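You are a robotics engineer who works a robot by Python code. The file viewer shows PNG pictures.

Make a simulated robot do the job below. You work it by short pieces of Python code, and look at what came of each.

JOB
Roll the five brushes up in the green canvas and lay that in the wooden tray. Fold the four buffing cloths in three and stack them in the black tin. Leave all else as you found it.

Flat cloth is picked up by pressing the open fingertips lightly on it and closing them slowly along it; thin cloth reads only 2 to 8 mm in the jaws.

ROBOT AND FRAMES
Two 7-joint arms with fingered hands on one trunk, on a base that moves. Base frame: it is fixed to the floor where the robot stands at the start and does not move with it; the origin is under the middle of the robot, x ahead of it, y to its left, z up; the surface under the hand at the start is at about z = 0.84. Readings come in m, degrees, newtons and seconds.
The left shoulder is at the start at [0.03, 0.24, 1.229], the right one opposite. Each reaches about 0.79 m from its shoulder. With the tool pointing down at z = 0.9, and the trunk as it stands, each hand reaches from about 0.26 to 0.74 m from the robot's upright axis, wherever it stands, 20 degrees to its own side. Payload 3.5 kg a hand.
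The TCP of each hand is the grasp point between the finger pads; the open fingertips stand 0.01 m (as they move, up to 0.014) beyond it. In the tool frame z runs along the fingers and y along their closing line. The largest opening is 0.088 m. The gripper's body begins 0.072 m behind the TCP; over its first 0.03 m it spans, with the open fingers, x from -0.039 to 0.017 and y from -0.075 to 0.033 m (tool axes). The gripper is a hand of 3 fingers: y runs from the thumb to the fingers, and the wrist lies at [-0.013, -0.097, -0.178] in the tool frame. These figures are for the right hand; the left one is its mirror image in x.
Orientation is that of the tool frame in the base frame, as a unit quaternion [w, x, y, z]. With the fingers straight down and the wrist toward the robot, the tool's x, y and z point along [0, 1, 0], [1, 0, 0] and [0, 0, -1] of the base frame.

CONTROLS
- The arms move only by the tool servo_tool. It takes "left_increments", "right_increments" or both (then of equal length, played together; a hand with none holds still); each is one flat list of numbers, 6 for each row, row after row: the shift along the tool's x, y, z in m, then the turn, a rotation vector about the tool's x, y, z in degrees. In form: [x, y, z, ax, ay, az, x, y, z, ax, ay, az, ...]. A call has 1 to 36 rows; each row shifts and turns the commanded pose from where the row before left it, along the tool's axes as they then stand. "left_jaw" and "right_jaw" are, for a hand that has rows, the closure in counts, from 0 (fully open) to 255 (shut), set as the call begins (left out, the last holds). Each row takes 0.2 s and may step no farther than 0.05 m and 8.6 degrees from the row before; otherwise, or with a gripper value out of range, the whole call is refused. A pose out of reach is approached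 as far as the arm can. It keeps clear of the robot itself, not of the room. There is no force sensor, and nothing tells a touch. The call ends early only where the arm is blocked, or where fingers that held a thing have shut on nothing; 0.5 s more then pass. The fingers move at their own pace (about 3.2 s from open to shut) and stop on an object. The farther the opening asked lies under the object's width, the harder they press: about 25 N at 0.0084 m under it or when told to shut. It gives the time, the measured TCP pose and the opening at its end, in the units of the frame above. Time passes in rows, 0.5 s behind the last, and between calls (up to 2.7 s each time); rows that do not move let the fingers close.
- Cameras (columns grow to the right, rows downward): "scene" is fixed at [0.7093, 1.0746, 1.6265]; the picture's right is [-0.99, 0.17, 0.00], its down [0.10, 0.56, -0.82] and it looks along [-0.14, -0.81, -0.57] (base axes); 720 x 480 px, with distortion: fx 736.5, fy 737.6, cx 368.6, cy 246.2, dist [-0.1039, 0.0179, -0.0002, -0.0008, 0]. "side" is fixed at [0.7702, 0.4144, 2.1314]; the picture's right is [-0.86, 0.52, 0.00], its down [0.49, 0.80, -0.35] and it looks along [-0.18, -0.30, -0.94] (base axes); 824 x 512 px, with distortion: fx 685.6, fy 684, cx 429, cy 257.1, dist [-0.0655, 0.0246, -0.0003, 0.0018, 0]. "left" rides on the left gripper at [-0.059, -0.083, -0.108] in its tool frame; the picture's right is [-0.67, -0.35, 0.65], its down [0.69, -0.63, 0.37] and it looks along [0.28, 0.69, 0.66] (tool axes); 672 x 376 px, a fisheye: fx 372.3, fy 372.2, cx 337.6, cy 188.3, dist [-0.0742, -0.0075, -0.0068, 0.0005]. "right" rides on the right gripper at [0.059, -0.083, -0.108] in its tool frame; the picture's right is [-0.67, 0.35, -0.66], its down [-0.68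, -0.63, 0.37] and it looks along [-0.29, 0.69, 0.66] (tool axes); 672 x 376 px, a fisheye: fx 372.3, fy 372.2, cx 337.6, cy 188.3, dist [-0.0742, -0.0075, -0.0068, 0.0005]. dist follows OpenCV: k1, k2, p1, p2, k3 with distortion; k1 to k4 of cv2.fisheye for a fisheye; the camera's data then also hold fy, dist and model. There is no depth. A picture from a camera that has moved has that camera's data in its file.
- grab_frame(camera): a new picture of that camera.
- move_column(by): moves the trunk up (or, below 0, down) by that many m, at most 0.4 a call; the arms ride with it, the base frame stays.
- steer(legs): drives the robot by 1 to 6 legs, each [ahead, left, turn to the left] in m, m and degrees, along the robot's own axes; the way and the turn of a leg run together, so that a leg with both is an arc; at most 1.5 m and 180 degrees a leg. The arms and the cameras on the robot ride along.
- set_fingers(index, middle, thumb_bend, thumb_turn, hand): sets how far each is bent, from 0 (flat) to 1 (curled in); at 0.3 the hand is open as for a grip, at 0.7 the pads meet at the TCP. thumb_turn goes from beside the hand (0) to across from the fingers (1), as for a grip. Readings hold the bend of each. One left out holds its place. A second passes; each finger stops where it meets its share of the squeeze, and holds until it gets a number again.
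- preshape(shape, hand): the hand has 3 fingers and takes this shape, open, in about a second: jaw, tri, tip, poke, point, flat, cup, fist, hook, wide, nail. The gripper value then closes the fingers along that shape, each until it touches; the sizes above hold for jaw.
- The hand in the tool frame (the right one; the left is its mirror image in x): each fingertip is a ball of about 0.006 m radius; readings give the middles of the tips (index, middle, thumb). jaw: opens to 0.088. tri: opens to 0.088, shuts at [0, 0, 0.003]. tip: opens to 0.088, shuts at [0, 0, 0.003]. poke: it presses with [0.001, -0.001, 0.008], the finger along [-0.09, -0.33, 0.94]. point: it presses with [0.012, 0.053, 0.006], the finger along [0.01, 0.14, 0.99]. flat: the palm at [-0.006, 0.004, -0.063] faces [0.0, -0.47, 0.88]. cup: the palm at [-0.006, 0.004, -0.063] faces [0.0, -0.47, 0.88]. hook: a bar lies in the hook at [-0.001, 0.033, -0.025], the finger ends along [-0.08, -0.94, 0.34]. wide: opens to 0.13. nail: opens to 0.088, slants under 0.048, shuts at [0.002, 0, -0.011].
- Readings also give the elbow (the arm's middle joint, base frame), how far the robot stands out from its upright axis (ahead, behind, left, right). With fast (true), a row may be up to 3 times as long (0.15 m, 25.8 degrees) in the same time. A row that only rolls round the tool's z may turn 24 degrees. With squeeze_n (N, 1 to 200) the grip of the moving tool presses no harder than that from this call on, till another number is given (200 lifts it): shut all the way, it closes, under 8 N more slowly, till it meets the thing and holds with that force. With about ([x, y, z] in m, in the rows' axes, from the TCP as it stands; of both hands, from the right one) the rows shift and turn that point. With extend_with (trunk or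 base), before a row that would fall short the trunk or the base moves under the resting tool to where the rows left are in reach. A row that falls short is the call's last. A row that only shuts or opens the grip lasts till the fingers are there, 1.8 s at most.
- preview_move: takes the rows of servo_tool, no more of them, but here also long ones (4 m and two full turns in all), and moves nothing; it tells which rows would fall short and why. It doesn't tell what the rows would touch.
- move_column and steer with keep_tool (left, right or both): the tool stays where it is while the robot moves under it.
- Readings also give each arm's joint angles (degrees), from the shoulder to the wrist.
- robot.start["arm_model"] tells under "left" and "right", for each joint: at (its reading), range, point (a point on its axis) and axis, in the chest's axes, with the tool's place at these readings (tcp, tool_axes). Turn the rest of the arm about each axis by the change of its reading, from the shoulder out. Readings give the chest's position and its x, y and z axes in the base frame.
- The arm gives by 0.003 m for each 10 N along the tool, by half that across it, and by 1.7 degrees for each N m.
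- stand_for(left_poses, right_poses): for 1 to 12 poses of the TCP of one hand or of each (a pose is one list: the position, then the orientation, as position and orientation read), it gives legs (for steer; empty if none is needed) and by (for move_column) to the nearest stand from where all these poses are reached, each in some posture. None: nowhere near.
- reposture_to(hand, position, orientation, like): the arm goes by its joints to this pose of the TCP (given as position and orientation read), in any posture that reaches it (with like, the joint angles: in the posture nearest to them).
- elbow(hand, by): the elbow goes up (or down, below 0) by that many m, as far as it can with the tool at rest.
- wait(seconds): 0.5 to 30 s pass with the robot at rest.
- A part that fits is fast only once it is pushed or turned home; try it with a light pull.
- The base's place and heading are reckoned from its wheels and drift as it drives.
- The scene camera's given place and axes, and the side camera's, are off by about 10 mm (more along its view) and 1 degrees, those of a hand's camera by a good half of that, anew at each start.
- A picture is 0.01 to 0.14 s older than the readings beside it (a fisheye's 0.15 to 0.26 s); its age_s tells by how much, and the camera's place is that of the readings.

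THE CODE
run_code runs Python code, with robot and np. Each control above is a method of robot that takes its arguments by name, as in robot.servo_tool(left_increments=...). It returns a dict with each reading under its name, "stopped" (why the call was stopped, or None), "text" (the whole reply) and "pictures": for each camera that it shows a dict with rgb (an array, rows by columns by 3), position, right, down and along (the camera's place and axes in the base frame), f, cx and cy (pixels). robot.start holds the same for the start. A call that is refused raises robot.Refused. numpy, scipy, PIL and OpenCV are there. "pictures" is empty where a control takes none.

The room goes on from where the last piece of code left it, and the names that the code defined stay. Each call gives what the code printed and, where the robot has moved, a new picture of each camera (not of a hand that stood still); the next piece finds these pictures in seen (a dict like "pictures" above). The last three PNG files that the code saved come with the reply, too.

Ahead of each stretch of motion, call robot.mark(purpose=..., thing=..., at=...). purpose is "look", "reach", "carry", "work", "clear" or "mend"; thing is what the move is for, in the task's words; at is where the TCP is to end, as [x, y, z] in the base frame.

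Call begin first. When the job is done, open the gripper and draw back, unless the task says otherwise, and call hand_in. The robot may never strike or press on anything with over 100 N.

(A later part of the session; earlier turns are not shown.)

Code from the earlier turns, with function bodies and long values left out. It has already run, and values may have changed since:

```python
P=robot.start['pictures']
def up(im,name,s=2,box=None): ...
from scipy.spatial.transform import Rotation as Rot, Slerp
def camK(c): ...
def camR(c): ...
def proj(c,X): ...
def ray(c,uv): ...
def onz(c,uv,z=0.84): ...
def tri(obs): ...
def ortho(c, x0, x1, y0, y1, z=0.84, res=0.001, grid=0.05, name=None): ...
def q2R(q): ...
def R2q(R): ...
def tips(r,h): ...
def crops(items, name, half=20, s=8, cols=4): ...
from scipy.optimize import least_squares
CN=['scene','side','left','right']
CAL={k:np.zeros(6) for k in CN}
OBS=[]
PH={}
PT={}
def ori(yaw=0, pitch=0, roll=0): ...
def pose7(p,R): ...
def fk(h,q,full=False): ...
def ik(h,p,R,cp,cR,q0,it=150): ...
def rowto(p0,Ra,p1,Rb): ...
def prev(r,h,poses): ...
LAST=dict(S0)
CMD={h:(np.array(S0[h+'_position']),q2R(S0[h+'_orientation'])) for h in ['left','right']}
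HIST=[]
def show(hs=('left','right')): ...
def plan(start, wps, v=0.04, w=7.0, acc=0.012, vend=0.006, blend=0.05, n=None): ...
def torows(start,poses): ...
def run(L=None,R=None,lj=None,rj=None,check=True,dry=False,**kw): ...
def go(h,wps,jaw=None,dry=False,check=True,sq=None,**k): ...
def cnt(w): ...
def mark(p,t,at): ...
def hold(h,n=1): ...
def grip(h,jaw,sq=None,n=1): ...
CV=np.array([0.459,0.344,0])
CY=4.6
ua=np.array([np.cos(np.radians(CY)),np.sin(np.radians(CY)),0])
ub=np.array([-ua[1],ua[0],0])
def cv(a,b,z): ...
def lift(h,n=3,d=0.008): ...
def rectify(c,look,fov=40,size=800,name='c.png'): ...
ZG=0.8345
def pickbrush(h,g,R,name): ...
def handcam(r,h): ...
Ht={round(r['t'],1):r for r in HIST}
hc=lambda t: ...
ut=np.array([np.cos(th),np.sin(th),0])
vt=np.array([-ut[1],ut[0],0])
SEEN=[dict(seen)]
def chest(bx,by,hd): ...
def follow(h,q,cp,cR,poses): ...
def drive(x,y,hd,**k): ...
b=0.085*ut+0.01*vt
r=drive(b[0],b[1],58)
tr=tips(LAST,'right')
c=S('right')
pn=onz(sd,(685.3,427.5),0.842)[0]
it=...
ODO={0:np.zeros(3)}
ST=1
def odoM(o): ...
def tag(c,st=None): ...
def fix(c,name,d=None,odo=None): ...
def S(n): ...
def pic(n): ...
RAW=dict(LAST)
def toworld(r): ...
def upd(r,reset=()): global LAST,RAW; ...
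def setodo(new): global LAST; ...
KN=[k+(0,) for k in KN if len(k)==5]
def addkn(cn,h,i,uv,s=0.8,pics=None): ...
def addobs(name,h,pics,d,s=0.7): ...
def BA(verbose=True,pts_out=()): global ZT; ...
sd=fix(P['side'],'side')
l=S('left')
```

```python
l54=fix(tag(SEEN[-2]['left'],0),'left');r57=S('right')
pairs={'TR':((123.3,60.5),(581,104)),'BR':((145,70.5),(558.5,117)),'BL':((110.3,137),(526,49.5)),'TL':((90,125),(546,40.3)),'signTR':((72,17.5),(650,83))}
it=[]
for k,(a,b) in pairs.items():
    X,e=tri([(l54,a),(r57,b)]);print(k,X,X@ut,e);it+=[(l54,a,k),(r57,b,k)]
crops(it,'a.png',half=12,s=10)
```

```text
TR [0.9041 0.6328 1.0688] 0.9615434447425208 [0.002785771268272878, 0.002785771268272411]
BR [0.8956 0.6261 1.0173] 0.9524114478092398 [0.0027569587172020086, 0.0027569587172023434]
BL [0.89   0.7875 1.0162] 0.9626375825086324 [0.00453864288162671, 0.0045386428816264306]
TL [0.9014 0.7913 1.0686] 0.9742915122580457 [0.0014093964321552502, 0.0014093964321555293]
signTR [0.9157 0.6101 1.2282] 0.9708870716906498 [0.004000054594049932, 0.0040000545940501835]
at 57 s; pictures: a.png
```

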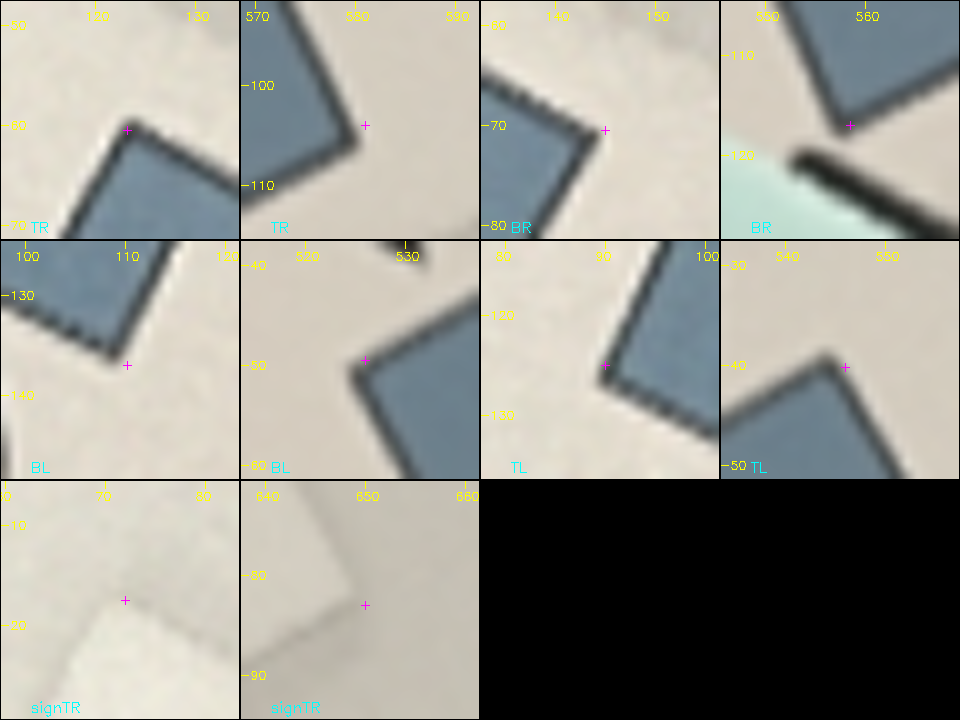

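```python
pairs={'sTR':((123.7,59.3),(580.3,106)),'sBR':((144.3,70.7),(557.5,118.2)),'sBL':((109,136.6),(524.2,50.4)),'sTL':((89.2,126.9),(544.3,38.7)),'signTR':((72,17.5),(648.7,82))}
for k,(a,b) in pairs.items():
    PH[k]=None;OBS.append((k,'left',tag(SEEN[-2]['left'],0),np.array(a),0.7));OBS.append((k,'right',tag(seen['right']),np.array(b),0.7))
    PT[k]=tri([(l54,a),(r57,b)])[0]
for k,t,uv in [('sTR',18.7,(59,92.3)),('sTR',12.8,(31.5,101.5)),('sTR',26.0,(37.5,88.7))]: OBS.append((k,'left',tag(handcam(Ht[t],'left'),0),np.array(uv),1.2))
OBS.append(('sTR','left',tag(P['left'],0),np.array((108,118.7)),1.0))
BA(pts_out=list(pairs));print([round(PT[k]@ut,4) for k in pairs],PT['tab_fr']@ut,PT['tab_nr']@ut)
sd=fix(P['side'],'side');sc=fix(P['scene'],'scene')
go('right',[([0.6,0.15,0.98],ori(35)),([0.89,-0.07,0.93],ori(0)),([0.925,-0.075,0.88],ori(0)),([0.932,-0.075,0.835],ori(0))],dry=True)
```

```text
ZT 0.8412808126334967 rms 0.47226503980479734 max 2.2054607286196415 odo [ 0.0043 -0.0037] 2.3458407778291988 base [0.0811, 0.0197, 58.45]
scene [ 0.0029 -0.0057  0.0107] [ 0.5082  0.9078 -0.0438]
side [ 0.0013 -0.0065 -0.0126] [0.1356 0.1736 0.3412]
left [-0.0003 -0.0034 -0.0035] [-0.0322 -0.4807  0.0411]
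right [-0.0014  0.0029  0.0038] [0.0772 0.0301 0.3001]
sTR [0.9111 0.6327 1.0683]
sBR [0.9113 0.6329 1.0152]
sBL [0.8979 0.793  1.0151]
sTL [0.9011 0.7957 1.0682]
signTR [0.911  0.6091 1.2266]
  out ('kn', 'side') [-2.2055 -0.9336]
[np.float64(0.9685), np.float64(0.9687), np.float64(0.971), np.float64(0.9744), np.float64(0.9661)] 0.9555816695457423 0.3183097450431259
22 rows; every row is in reach
right fingertips at the last pose, as now bent (base frame): [[0.973, -0.108, 0.834], [0.973, -0.122, 0.833], [0.874, -0.108, 0.835]]
at 57 s; pictures: scene, side
```

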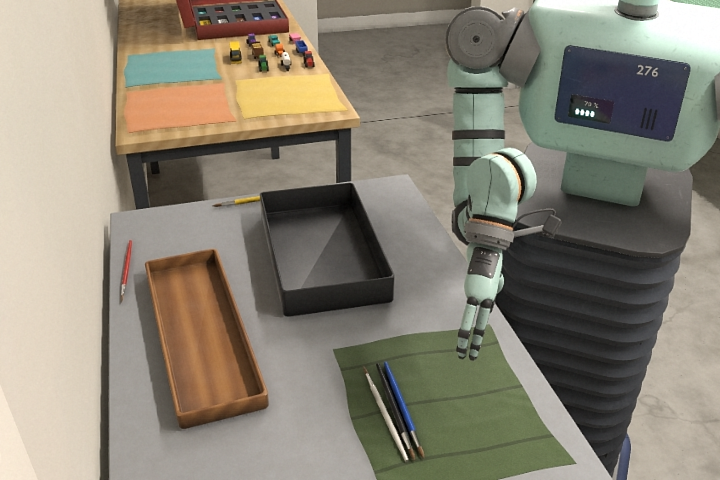

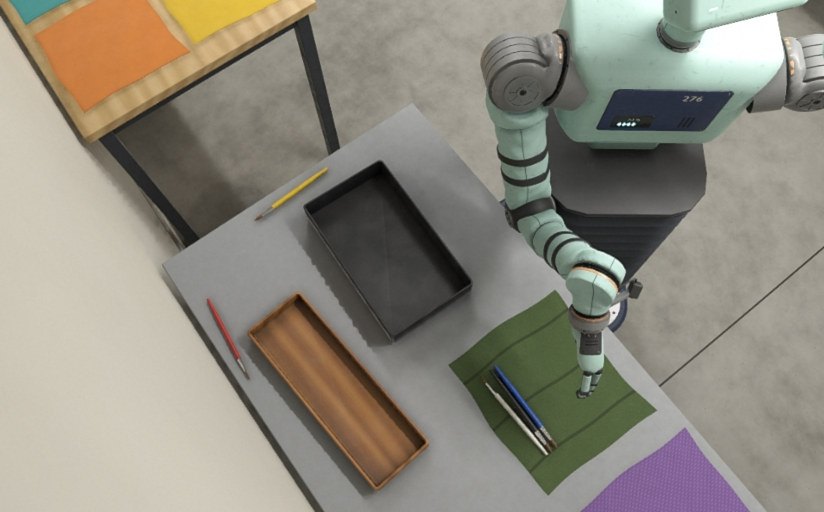

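```python
mark('reach','red brush',[0.933,-0.066,0.836])
upd(robot.preshape(shape='nail',hand='right'))
go('right',[([0.62,0.16,0.985],ori(35)),([0.87,-0.055,0.945],ori(0)),([0.92,-0.066,0.872],ori(0))],jaw=cnt(0.016),v=0.045,vend=0.004,blend=0.12)
show(['right']);print(LAST['right_fingertips'])
```

```text
t 62.9 stopped None base [0.0811, 0.0197, 58.45] chest [0.0817, 0.0099, 1.2307]
right [ 0.9201 -0.067   0.8731] err [ 0.13 -0.96  1.1 ] ang 0.3 w 0.0168 bend [0.72, 0.93, 0.5, 1.0] q [13.0, 48.1, 34.8, 57.0, 40.3, -70.8, 37.5] elb [0.541, -0.143, 1.048]
   tips [[0.9341, -0.0649, 0.884], [0.9175, -0.075, 0.9121], [0.9051, -0.0655, 0.8841]]
[[0.0021, 0.014, -0.0109], [-0.0079, -0.0026, -0.039], [0.0015, -0.015, -0.011]]
at 63 s; pictures: scene, right, side
```

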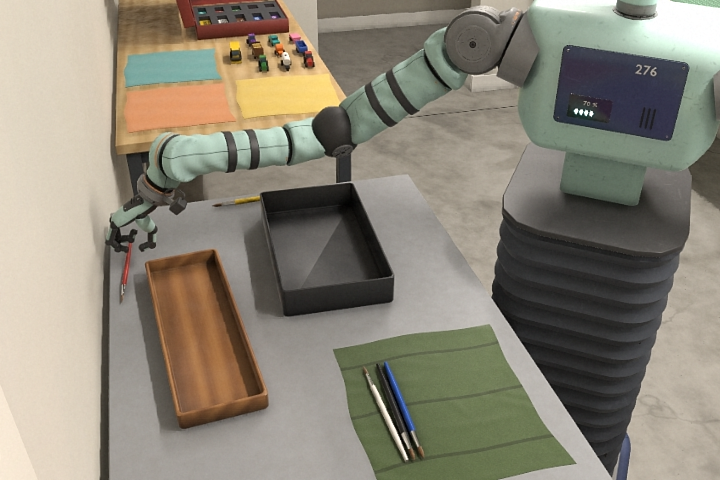

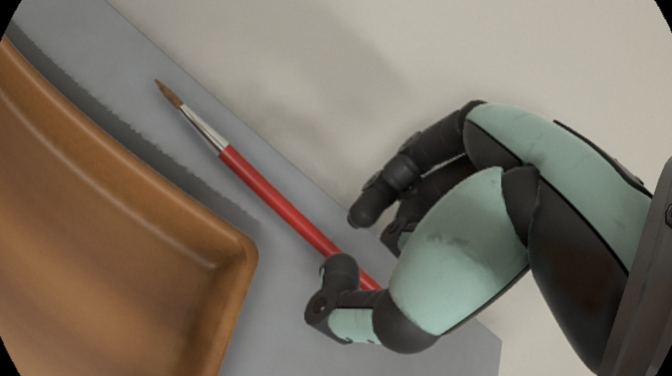

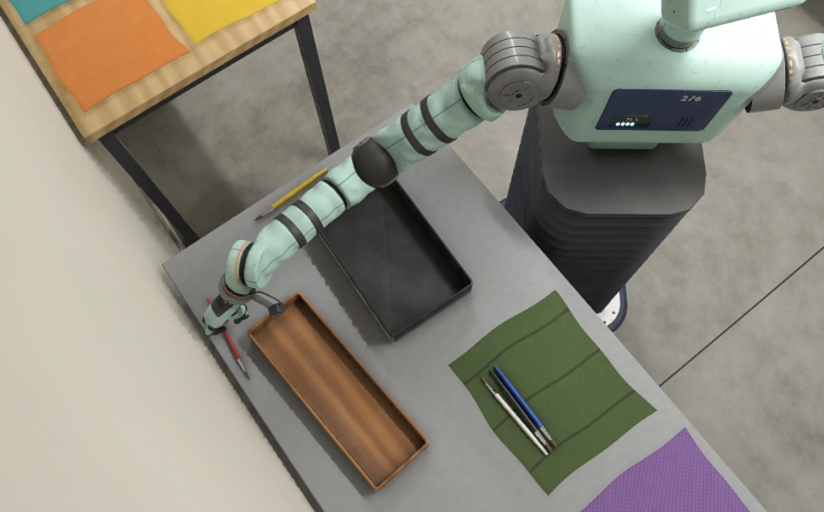

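```python
SEEN.append(dict(seen))
c=S('right');tr=tips(LAST,'right')
it=[(c,proj(c,PT['red_tip'])[0],'redtip'),(c,proj(c,PT['tab_fr'])[0],'tabfr'),(c,proj(c,tr[0])[0],'idx'),(c,proj(c,tr[2])[0],'th')]
for cn in ['scene','side']:
    k=S(cn);it.append((k,proj(k,tr).mean(0),cn,proj(k,tr)))
crops(it,'a.png',half=25,s=8,cols=3)
for i in it: print(i[2],i[1])
ortho(c,0.85,1.02,-0.2,0.06,z=0.845,res=0.0003,grid=0.02,name='b.png')
```

```text
redtip [155.5947  87.6117]
tabfr [501.9973 344.133 ]
idx [362.5309 213.2745]
th [337.9702 271.8468]
scene [131.1743 244.1855]
side [227.5142 323.8529]
at 63 s; pictures: a.png, b.png
```

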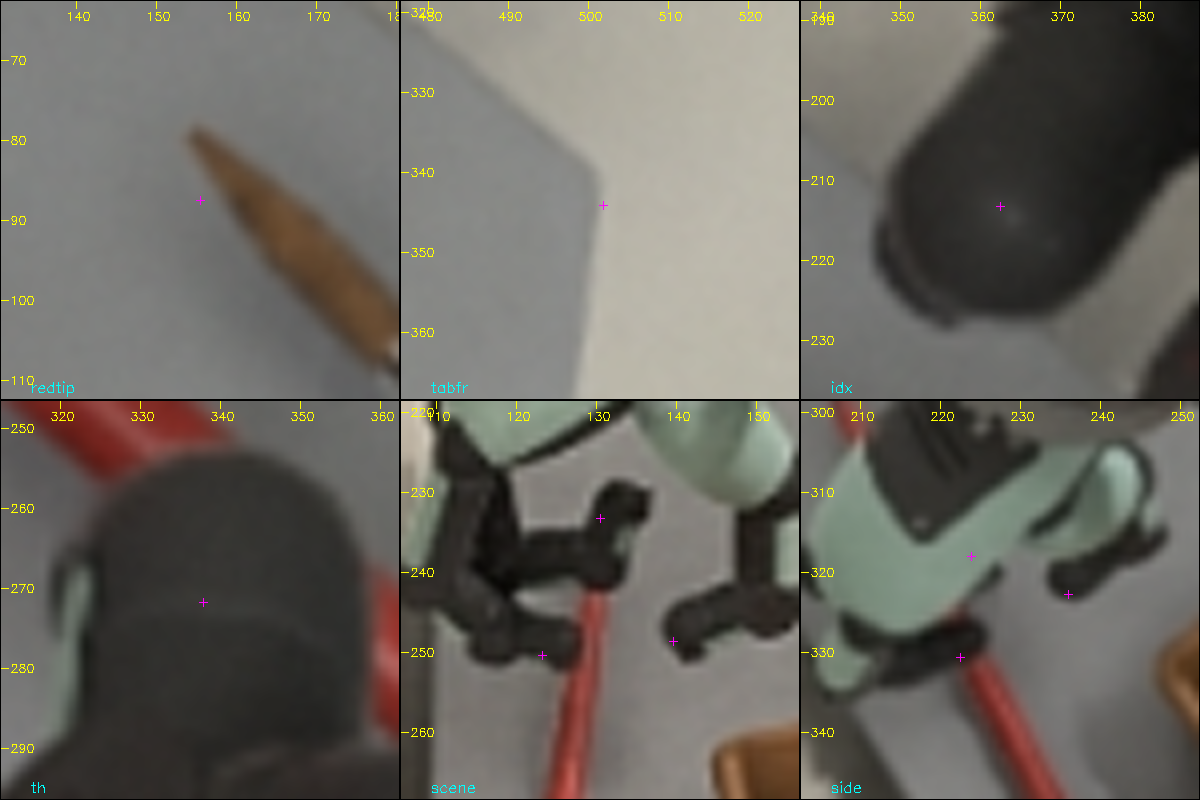

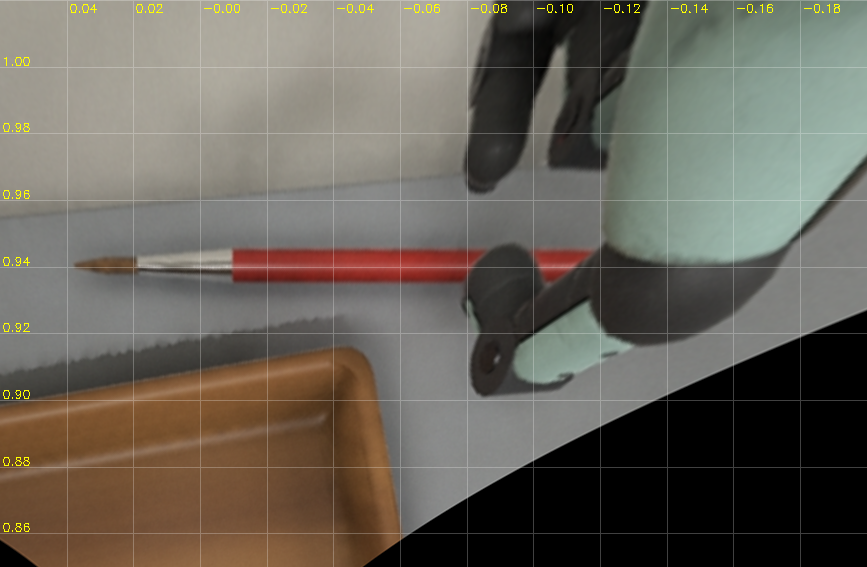

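```python
addobs('red_tip',.004,seen,{'right':(154.3,78.7)},1.0);addobs('tab_fr',0,seen,{'right':(502,339.8)},0.8)
addkn('right','right',0,(362.5,213),1.2);addkn('right','right',2,(340,270.5),1.5)
addkn('scene','right',0,(125,248.7),0.6);addkn('scene','right',2,(141.7,247),0.6);addkn('scene','right',1,(132.8,231.6),0.6)
addkn('side','right',0,(223,328.3),0.6);addkn('side','right',2,(236.3,320.7),0.6)
BA(pts_out=['red_end','red_tip','tab_fr','yel_tip']);show(['right'])
sd=fix(P['side'],'side');sc=fix(P['scene'],'scene')
c=S('right');print(onz(c,[(226,153),(300,220),(372,286)],0.8455),onz(c,[(110,1),(300,176),(490,332)],0.8413)@ut)
print('knuckle',onz(S('side'),(204.5,333),0.911),onz(S('side'),(204.5,333),0.911)@ut)
```

```text
ZT 0.8412760730763228 rms 0.48379030684020724 max 2.216800861293583 odo [ 0.0017 -0.0018] 2.061208209616195 base [0.0787, 0.0212, 58.16]
scene [ 0.0028 -0.0058  0.0101] [ 0.4951  0.9104 -0.1597]
side [ 0.0003 -0.0057 -0.0123] [0.1595 0.2233 0.2513]
left [-0.0002 -0.0036 -0.0036] [-0.0962 -0.5068  0.0873]
right [-0.0014  0.0037  0.004 ] [ 0.334  -0.064   0.2329]
red_end [ 0.936  -0.1551  0.8453]
red_tip [0.9375 0.0351 0.8451]
tab_fr [ 0.9869 -0.2732  0.8413]
yel_tip [ 0.7805 -0.2582  0.8462]
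  out ('kn', 'side') [-2.2168 -1.1531]
t 62.9 stopped None base [0.0787, 0.0212, 58.16] chest [0.0792, 0.0114, 1.2307]
right [ 0.9173 -0.0696  0.8731] err [ 0.1211 -0.9562  1.1   ] ang 0.3 w 0.0168 bend [0.72, 0.93, 0.5, 1.0] q [13.0, 48.1, 34.8, 57.0, 40.3, -70.8, 37.5] elb [0.538, -0.144, 1.048]
   tips [[0.9313, -0.0676, 0.884], [0.9146, -0.0776, 0.9121], [0.9023, -0.0681, 0.8841]]
[[ 0.9368 -0.0145  0.8455]
 [ 0.9383 -0.0607  0.8455]
 [ 0.9378 -0.1131  0.8455]] [0.9586 0.9531 0.954 ]
knuckle [[ 0.9615 -0.0673  0.911 ]] [0.9503]
at 63 s; pictures: none, as the robot has not moved
```

```python
go('right',[([0.9338,-0.067,0.856],ori(0,1.5)),([0.9345,-0.066,ZG+0.0003],ori(0,1.5))],v=0.008,acc=0.004,vend=0.002,blend=0.01);show(['right'])
grip('right',255,5);show(['right'])
```

```text
t 64.5 stopped None base [0.0787, 0.0212, 58.16] chest [0.0791, 0.0114, 1.2307]
right [ 0.9346 -0.0674  0.8357] err [ 0.1  -1.38  0.9 ] ang 0.3 w 0.0168 bend [0.72, 0.93, 0.5, 1.0] q [18.7, 49.3, 30.6, 41.5, 36.4, -56.3, 30.1] elb [0.552, -0.121, 1.059]
   tips [[0.9483, -0.0652, 0.8469], [0.9311, -0.0752, 0.8747], [0.9194, -0.0659, 0.8464]]
t 66.0 stopped None base [0.0787, 0.0212, 58.16] chest [0.0791, 0.0114, 1.2307]
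right [ 0.9347 -0.0672  0.836 ] err [ 0.2  -1.17  1.2 ] ang 0.2 w 0.0029 bend [0.75, 0.97, 0.5, 1.0] q [18.7, 49.3, 30.6, 41.6, 36.4, -56.3, 30.1] elb [0.552, -0.121, 1.059]
   tips [[0.9399, -0.064, 0.8456], [0.93, -0.0737, 0.8795], [0.925, -0.0652, 0.8477]]
at 66 s; pictures: scene, right, side
```

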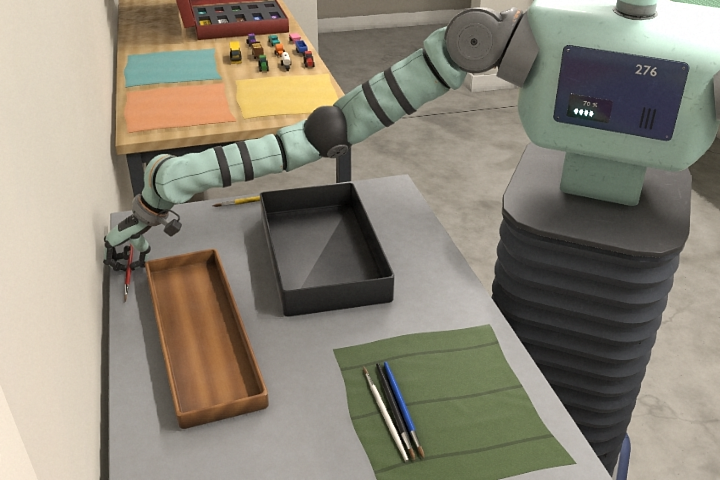

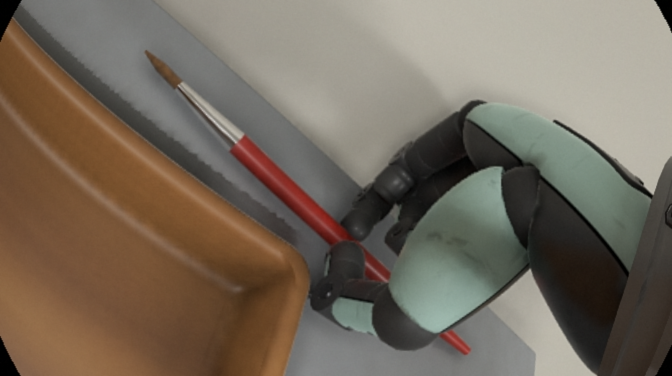

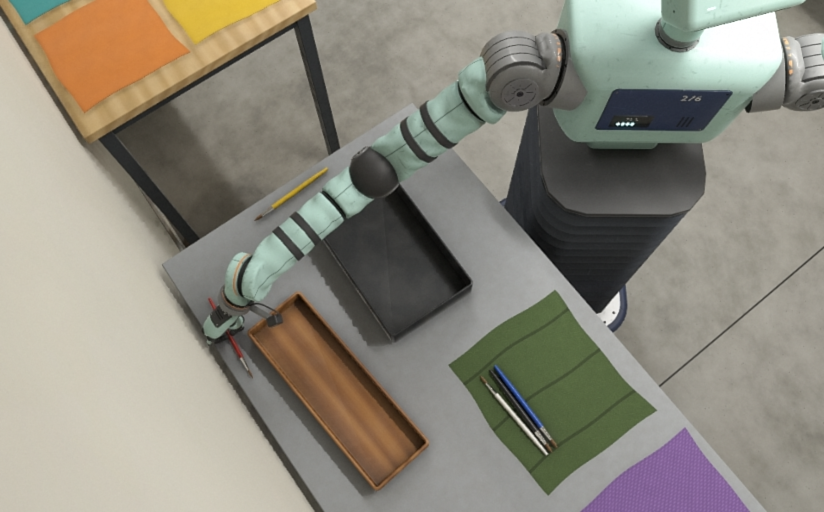

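```python
scn=S('scene');e=onz(scn,[(386.5,362),(423,458.3)],0.847);print(e,(e-CV)@ua,(e-CV)@ub)
ab=np.mean((e[:2]-CV)@ua)
tg=cv(ab-0.0095,-0.005,0.847)
mark('carry','red brush',tg)
p,R=CMD['right']
a=[(p+[-0.0015*(i+1),0,0.008*(i+1)],R) for i in range(3)];p,R=a[-1]
a+=plan(a[-1],[(p+[-0.015,0.0,0.07],R),(tg+[0.02,-0.01,0.075],ori(5)),(tg,ori(5))],v=0.04,acc=0.008,vend=0.004,blend=0.06)
r=run(R=a);show(['right'])
```

```text
[[0.5201 0.2549 0.847 ]
 [0.5091 0.4455 0.847 ]] [0.0537 0.0581] [-0.0937  0.0971]
t 72.1 stopped None base [0.0787, 0.0212, 58.16] chest [0.0777, 0.0131, 1.2301]
right [0.5062 0.3419 0.8492] err [ 0.5489 -0.8581  2.2   ] ang 0.3 w 0.0032 bend [0.75, 0.99, 0.5, 1.0] q [25.8, 2.3, -15.8, 90.4, 15.4, -122.5, 110.9] elb [0.371, 0.044, 0.959]
   tips [[0.5111, 0.3455, 0.8604], [0.5057, 0.3353, 0.8972], [0.4967, 0.3431, 0.8611]]
at 72 s; pictures: scene, right, side
```

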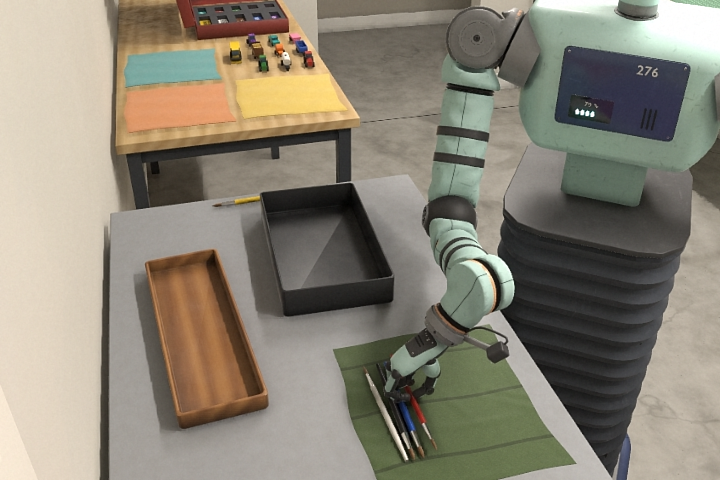

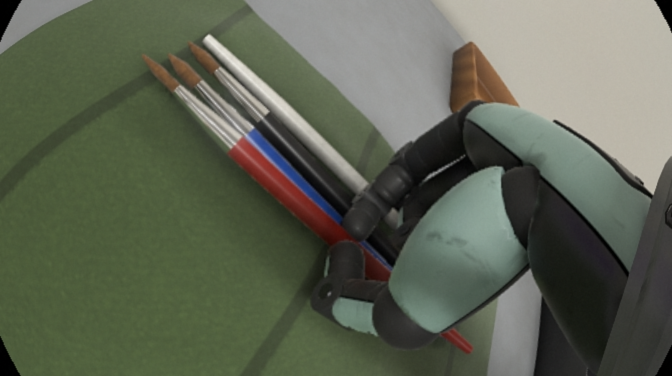

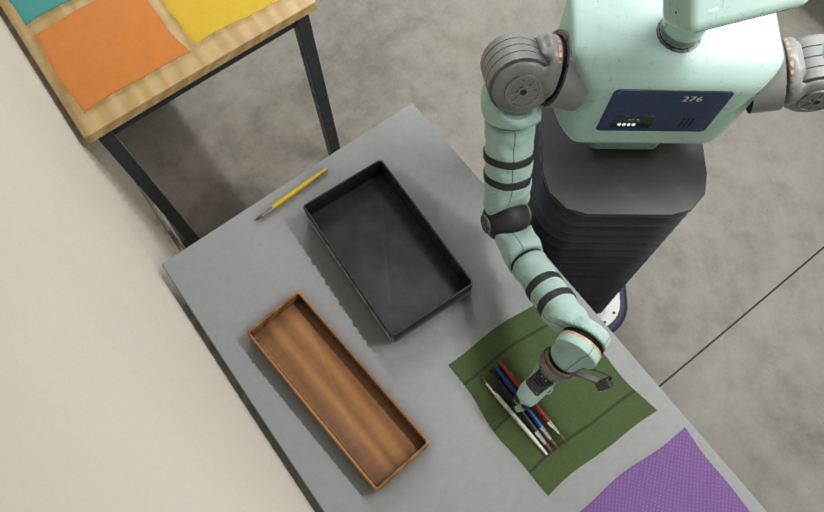

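```python
SEEN.append(dict(seen))
p,R=CMD['right']
run(R=[(p+[0.0005,0,-0.0025],ori(3))])
mark('clear','red brush',CMD['right'][0]+[0,0,0.03])
grip('right',cnt(0.02))
ye=onz(sd,(327,169),0.846)[0];yc=(ye+PT['yel_tip'])/2;yy=np.degrees(np.arctan2(*(PT['yel_tip']-ye)[[1,0]]))+90;print(yc,yy)
mark('reach','yellow brush',[yc[0],yc[1],0.836])
p,R=CMD['right']
wp=[(p+[0,0,0.09],R),([0.66,0.05,0.985],ori(45)),([yc[0],yc[1]+0.01,0.95],ori(yy)),([yc[0]+0.003,yc[1],0.865],ori(yy))]
go('right',wp,v=0.045,vend=0.005,blend=0.1);show(['right'])
```

```text
[ 0.6873 -0.2709  0.8461] 97.74109118547945
t 79.5 stopped None base [0.0787, 0.0212, 58.16] chest [0.0785, 0.0103, 1.2305]
right [ 0.6898 -0.272   0.867 ] err [-0.4491 -1.1135  2.    ] ang 0.1 w 0.0191 bend [0.71, 0.93, 0.5, 1.0] q [-19.6, 43.0, 67.1, 62.0, 124.0, -136.1, -53.5] elb [0.441, -0.28, 1.044]
   tips [[0.6858, -0.2558, 0.8772], [0.6968, -0.274, 0.9073], [0.6904, -0.2882, 0.8777]]
at 80 s; pictures: scene, right, side
```

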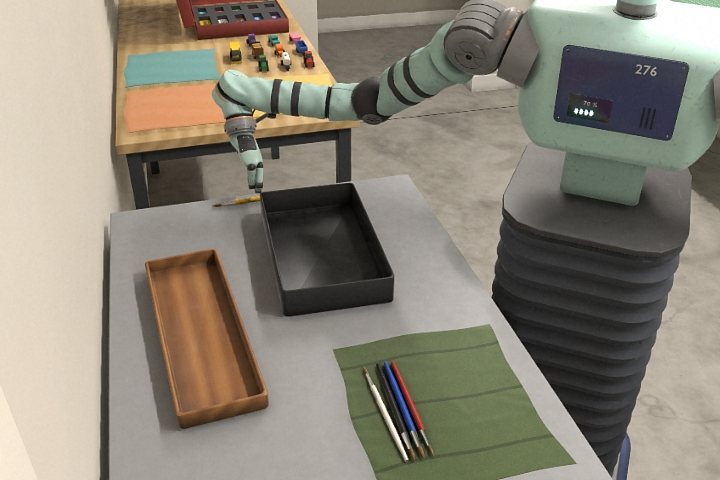

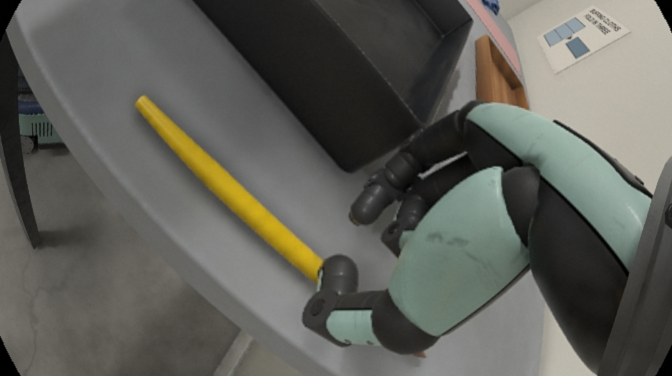

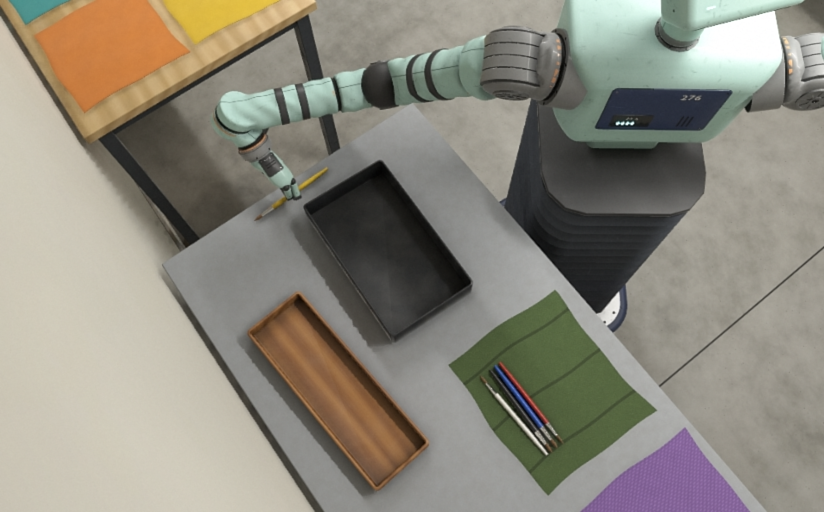

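```python
SEEN.append(dict(seen))
e=onz(S('right'),[(139.5,99.5),(425,357),(310,265)],0.846);print(e)
yl=np.polyfit(e[:,0],e[:,1],1);gx=0.690;gy=np.polyval(yl,gx);print(gy,np.degrees(np.arctan(yl[0])))
assert abs(gy+0.2705)<0.004
w=pickbrush('right',np.array([gx+0.0005,gy+0.001,ZG-0.0005]),ori(yy),'yellow')
scn=S('scene');e=onz(scn,[(393.5,360.5),(433,456.5)],0.847);print(e,(e-CV)@ua,(e-CV)@ub)
ab=np.mean((e[:2]-CV)@ua)
tg=cv(ab-0.0095,-0.002,0.845)
mark('carry','yellow brush',tg)
a=lift('right');p,R=a[-1]
a+=plan(a[-1],[(p+[0,0.0,0.09],R),([0.64,0.05,0.975],ori(45)),(tg+[0.005,-0.01,0.075],ori(4)),(tg,ori(4))],v=0.04,acc=0.008,vend=0.004,blend=0.07)
if w>0.001: r=run(R=a);show(['right'])
```

```text
[[ 0.5912 -0.2841  0.846 ]
 [ 0.7798 -0.2576  0.846 ]
 [ 0.6918 -0.2703  0.846 ]]
-0.27030385149617936 7.994394789598656
t 80.8 stopped None base [0.0787, 0.0212, 58.16] chest [0.0785, 0.0104, 1.2305]
right [ 0.6899 -0.2706  0.836 ] err [-0.55   -1.3061  2.    ] ang 0.2 w 0.0193 bend [0.71, 0.93, 0.5, 1.0] q [-16.1, 41.8, 67.9, 56.8, 116.7, -133.4, -60.4] elb [0.447, -0.266, 1.035]
   tips [[0.686, -0.2544, 0.8463], [0.697, -0.2727, 0.8763], [0.6905, -0.2868, 0.8466]]
width 0.0055
[[0.5088 0.2535 0.847 ]
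 [0.4952 0.4449 0.847 ]] [0.0424 0.0442] [-0.0942  0.0976]
t 88.8 stopped None base [0.0787, 0.0212, 58.16] chest [0.0777, 0.0131, 1.2306]
right [0.4927 0.3439 0.8472] err [-0.1269 -0.8176  2.2   ] ang 0.2 w 0.0042 bend [0.75, 1.0, 0.5, 1.0] q [26.0, 2.8, -19.0, 90.2, 17.4, -125.0, 116.1] elb [0.373, 0.044, 0.96]
   tips [[0.5001, 0.3473, 0.8575], [0.491, 0.3368, 0.8952], [0.4822, 0.3436, 0.8581]]
at 89 s; pictures: scene, right, side
```

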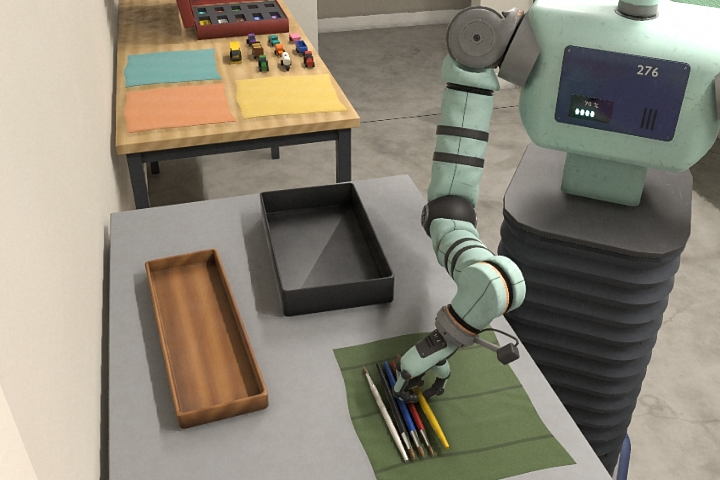

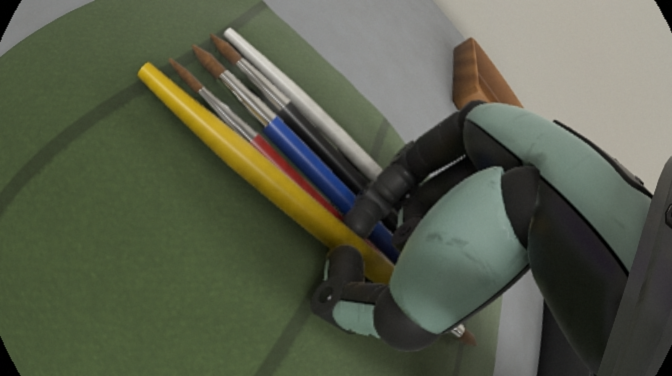

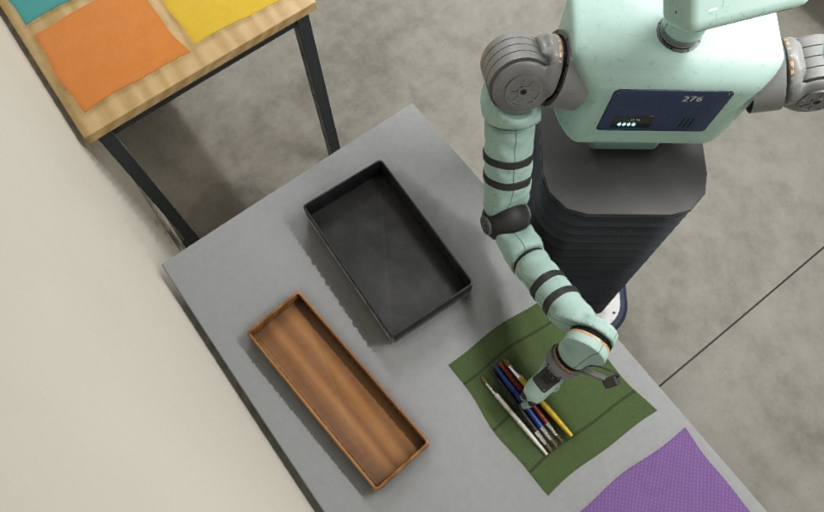

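```python
SEEN.append(dict(seen))
p,R=CMD['right']
run(R=[(p+[0.001,0,-0.0005],ori(1.5))])
mark('clear','yellow brush',CMD['right'][0]+[0,0,0.09])
grip('right',cnt(0.02))
p,R=CMD['right']
go('right',[(p+[0,0,0.05],R),(p+[-0.01,-0.02,0.10],ori(35))],v=0.035)
def newstand():
    global ST
    ODO[ST+1]=ODO[ST].copy();ST+=1
b=CV-0.495*ua
mark('reach','green canvas',cv(0.11,-0.125,0.85))
newstand();r=drive(b[0],b[1],CY);print(b);show()
```

```text
[-0.0344  0.3043  0.    ]
t 96.1 stopped None base [-0.027, 0.303, 6.56] chest [-0.0372, 0.3034, 1.2307]
left [0.2324 0.7636 0.9717] err [0. 0. 0.] ang 0.0 w 0.0195 bend [0.71, 0.93, 0.5, 1.0] q [2.2, 125.4, -44.0, 134.3, 11.8, -20.6, 113.9] elb [-0.027, 0.803, 1.387]
   tips [[0.2484, 0.7643, 0.981], [0.2288, 0.7704, 1.0118], [0.2156, 0.7598, 0.9838]]
right [0.4592 0.1782 0.9464] err [0. 0. 0.] ang 0.0 w 0.0193 bend [0.71, 0.93, 0.5, 1.0] q [25.7, 13.5, -18.5, 115.3, 42.2, -133.9, 94.7] elb [0.181, 0.036, 0.967]
   tips [[0.4751, 0.1751, 0.9557], [0.4539, 0.1724, 0.9861], [0.4438, 0.1843, 0.957]]
at 96 s; pictures: scene, right, left, side
```

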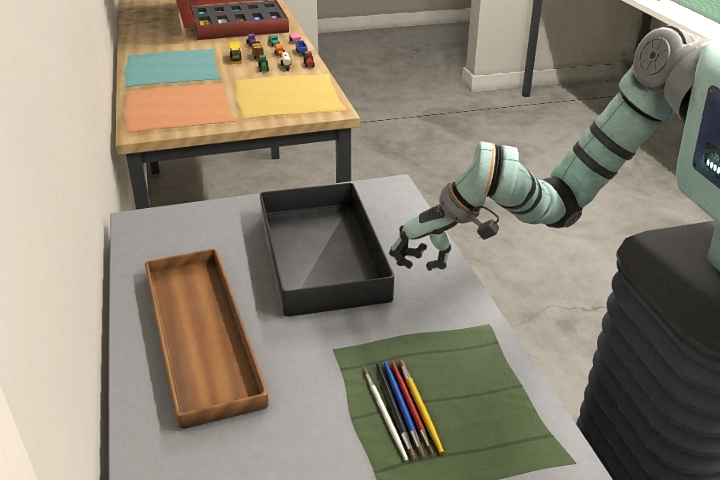

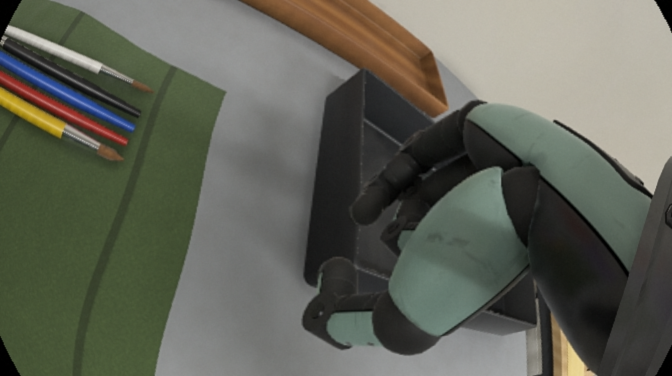

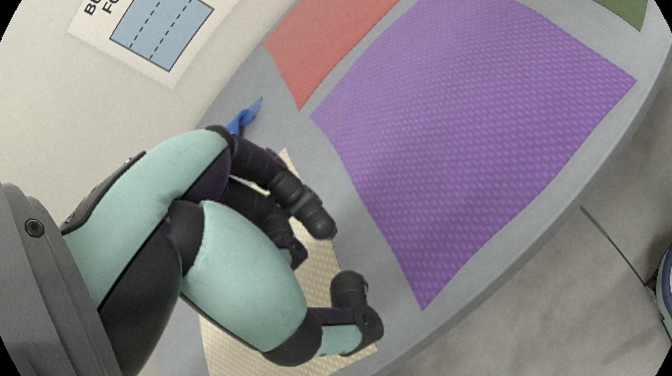

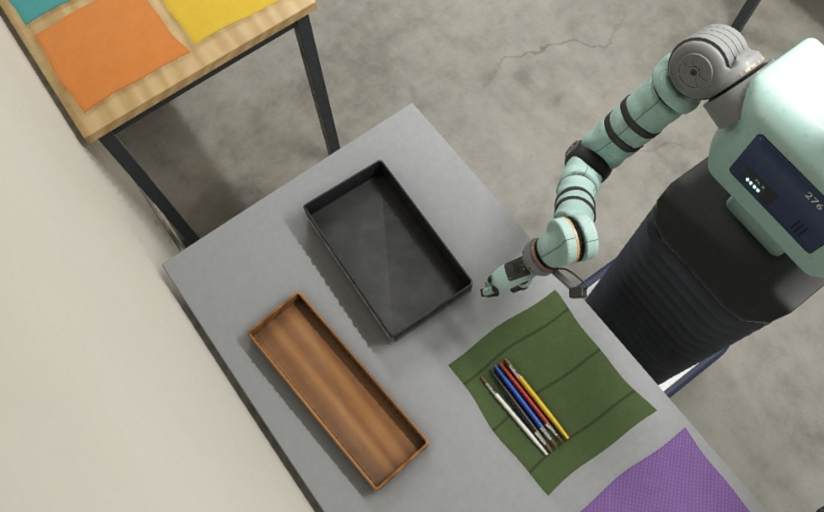

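```python
SEEN.append(dict(seen))
tr=tips(LAST,'right')
it=[(S('right'),(226.5,91.5),'cv_fr'),(S('left'),(642.5,31),'cv_nl'),(S('left'),(637,80),'pu_nr'),(S('scene'),(409,264),'idx'),(S('scene'),(429,264),'th'),(S('scene'),(422,247),'mid'),(S('left'),(424,311),'pu_nl'),(S('left'),(310,117),'pu_fl')]
crops(it,'a.png',half=12,s=12)
print(proj(S('right'),PT['cv_fr']),proj(S('left'),[PT['cv_nl'],PT['pu_nr']]),proj(S('scene'),tr))
```

```text
[[245.8711 109.5145]] [[640.1308  20.8821]
 [636.1835  66.5037]] [[406.574  271.2537]
 [420.5785 252.7538]
 [427.8398 272.1036]]
at 96 s; pictures: a.png
```

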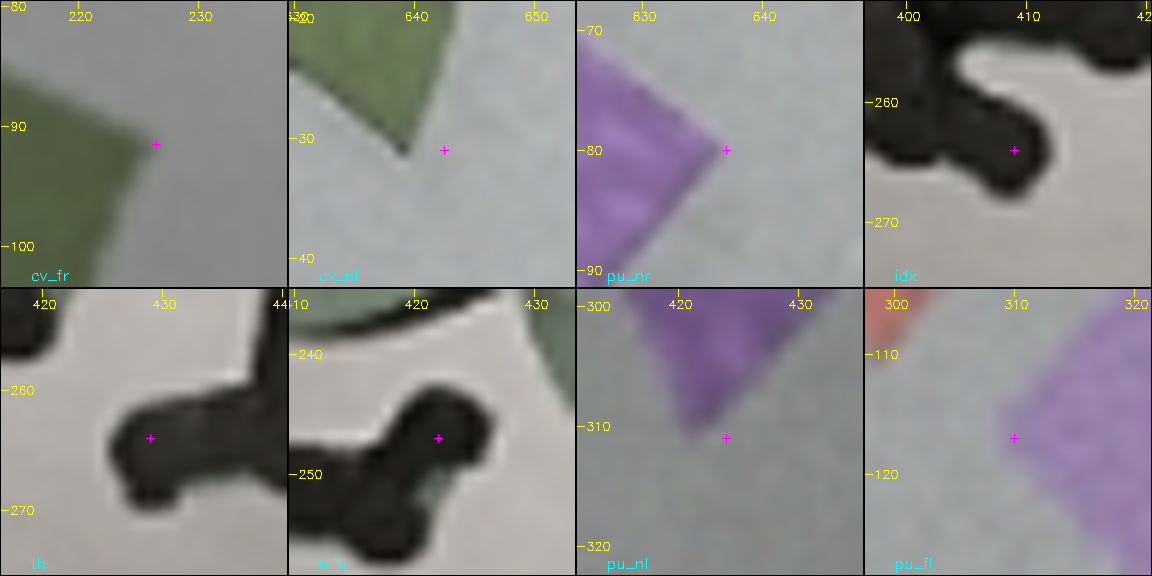

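```python
addobs('cv_fr',.001,seen,{'right':(226.3,91.2)});addobs('cv_nl',.001,seen,{'left':(639.4,32)});addobs('pu_nr',.001,seen,{'left':(636.7,79.8)})
addkn('scene','right',0,(408.5,264),0.6);addkn('scene','right',2,(429,265),0.6);addkn('scene','right',1,(422.3,246.3),0.6)
BA();show()
sd=fix(P['side'],'side');sc=fix(P['scene'],'scene')
ortho(S('left'),0.15,1.0,0.4,1.4,z=0.842,name='a.png')
ortho(S('side'),0.28,0.68,0.15,0.55,z=0.845,res=0.0005,grid=0.05,name='b.png')
```

```text
ZT 0.8411069025300177 rms 0.4945447819276857 max 2.2034853000191865 odo [-0.011  -0.0021] -0.03545571504675321 base [-0.0286, 0.3035, 4.46]
scene [ 0.0024 -0.0062  0.0094] [ 0.477   0.922  -0.1575]
side [-0.0009 -0.006  -0.0126] [0.1474 0.2663 0.2286]
left [-0.0004 -0.0035 -0.0038] [-0.0607 -0.4296 -0.0082]
right [-0.0012  0.0038  0.004 ] [ 0.3617 -0.1253  0.2066]
  out ('kn', 'side') [-2.2035 -1.1474]
t 96.1 stopped None base [-0.0286, 0.3035, 4.46] chest [-0.0387, 0.3043, 1.2307]
left [0.2475 0.7543 0.9717] err [0.0046 0.0002 0.    ] ang 0.0 w 0.0195 bend [0.71, 0.93, 0.5, 1.0] q [2.2, 125.4, -44.0, 134.3, 11.8, -20.6, 113.9] elb [-0.01, 0.803, 1.387]
   tips [[0.2636, 0.7544, 0.981], [0.2442, 0.7613, 1.0118], [0.2307, 0.7512, 0.9838]]
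right [0.4527 0.161  0.9464] err [0.0043 0.0059 0.    ] ang 0.0 w 0.0193 bend [0.71, 0.93, 0.5, 1.0] q [25.7, 13.5, -18.5, 115.3, 42.2, -133.9, 94.7] elb [0.169, 0.029, 0.967]
   tips [[0.4686, 0.1574, 0.9557], [0.4473, 0.1555, 0.9861], [0.4376, 0.1677, 0.957]]
at 96 s; pictures: a.png, b.png
```

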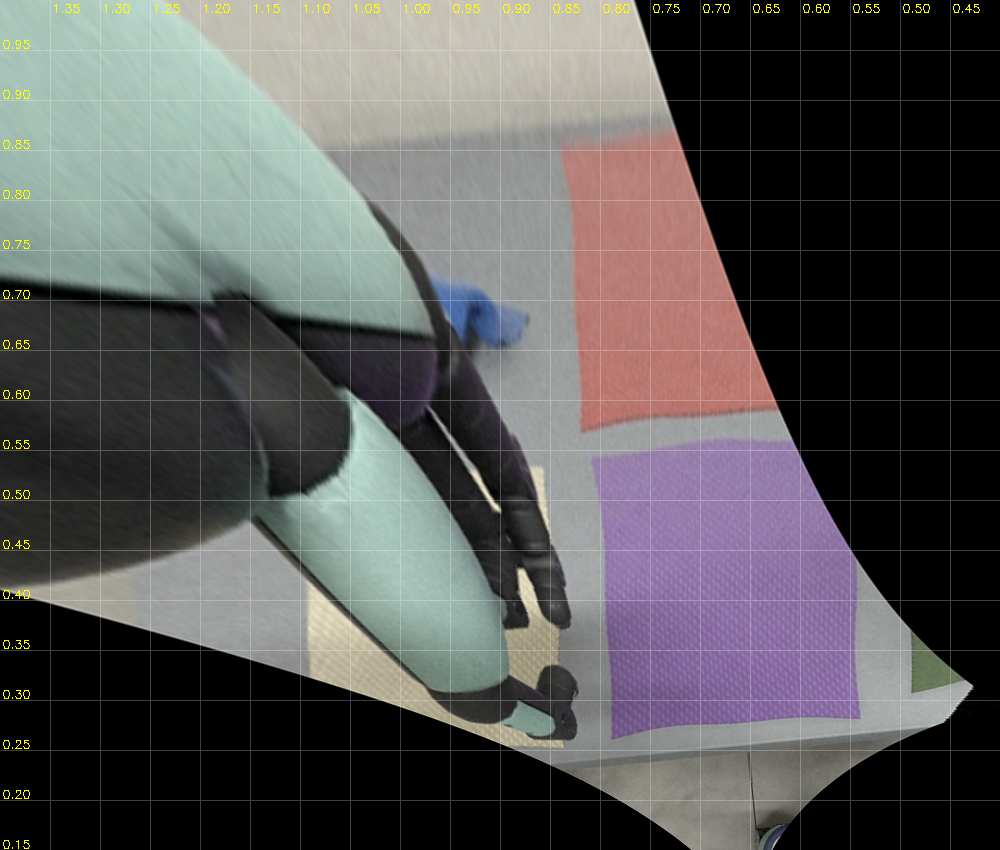

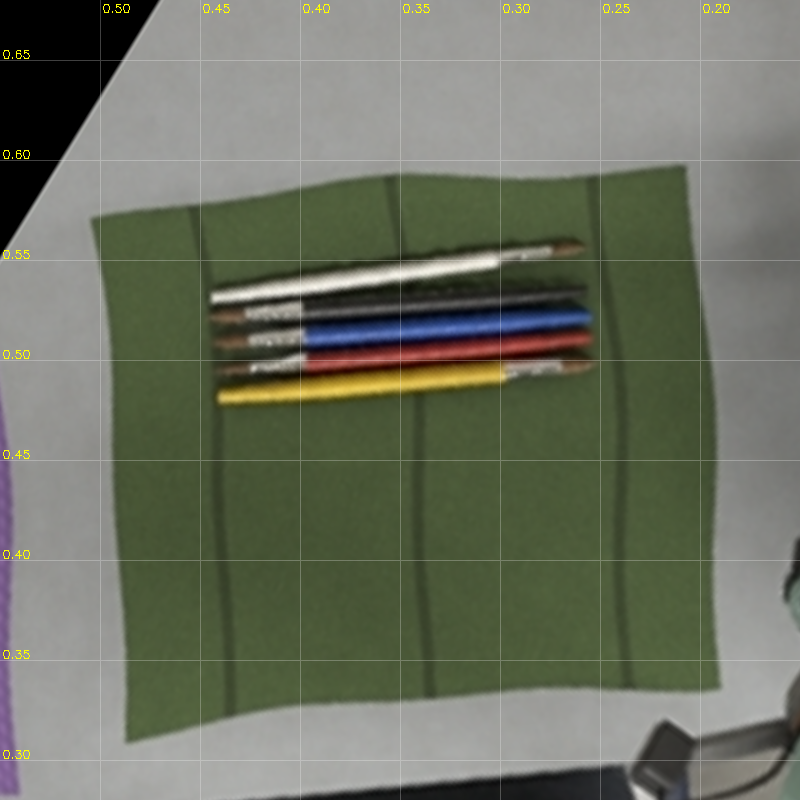

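```python
def go2(wl,wr,lj=None,rj=None,dry=False,sq=None,check=True,**k):
    n=max(len(plan(CMD['left'],wl,**k)),len(plan(CMD['right'],wr,**k)))
    kw={} if sq is None else {'squeeze_n':sq}
    return run(L=plan(CMD['left'],wl,n=n,**k),R=plan(CMD['right'],wr,n=n,**k),lj=lj,rj=rj,dry=dry,check=check,**kw)
def grip2(j,sq=None,n=1):
    kw={} if sq is None else {'squeeze_n':sq}
    return run(L=hold('left',n),R=hold('right',n),lj=j,rj=j,check=False,**kw)
Z=np.array([0,0,1.])
eR=np.array([0.5945,0.232,0]);eL=np.array([0.5745,0.472,0])
gR=eR-0.021*ua;gL=eL-0.021*ua
mark('reach','green canvas',gR+0.85*Z)
upd(robot.preshape(shape='jaw',hand='left'));upd(robot.preshape(shape='jaw',hand='right'))
go2([(gL+[-0.03,0.03,0.93],ori(CY)),(gL+0.868*Z,ori(CY))],[(gR+[-0.01,-0.005,0.92],ori(CY)),(gR+0.868*Z,ori(CY))],lj=cnt(0.025),rj=cnt(0.025),sq=18,v=0.04,vend=0.004)
show()
```

```text
t 102.2 stopped None base [-0.0286, 0.3035, 4.46] chest [-0.0365, 0.3024, 1.2302]
left [0.5533 0.4691 0.8679] err [-0.2276 -1.2558 -0.1   ] ang 0.2 w 0.0231 bend [0.59, 0.58, 0.6, 1.0] q [51.7, 28.9, -50.7, 76.4, 47.2, -77.1, 75.4] elb [0.226, 0.65, 1.069]
   tips [[0.5716, 0.4647, 0.8642], [0.5718, 0.4789, 0.8641], [0.5349, 0.4678, 0.8657]]
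right [0.5735 0.2289 0.8681] err [-0.0776 -1.3658  0.1   ] ang 0.2 w 0.0237 bend [0.59, 0.59, 0.59, 1.0] q [43.9, 18.7, -32.3, 75.2, 37.9, -82.5, 63.2] elb [0.249, 0.033, 1.026]
   tips [[0.5904, 0.236, 0.8654], [0.5917, 0.2209, 0.8641], [0.5551, 0.2271, 0.8653]]
at 102 s; pictures: scene, right, left, side
```

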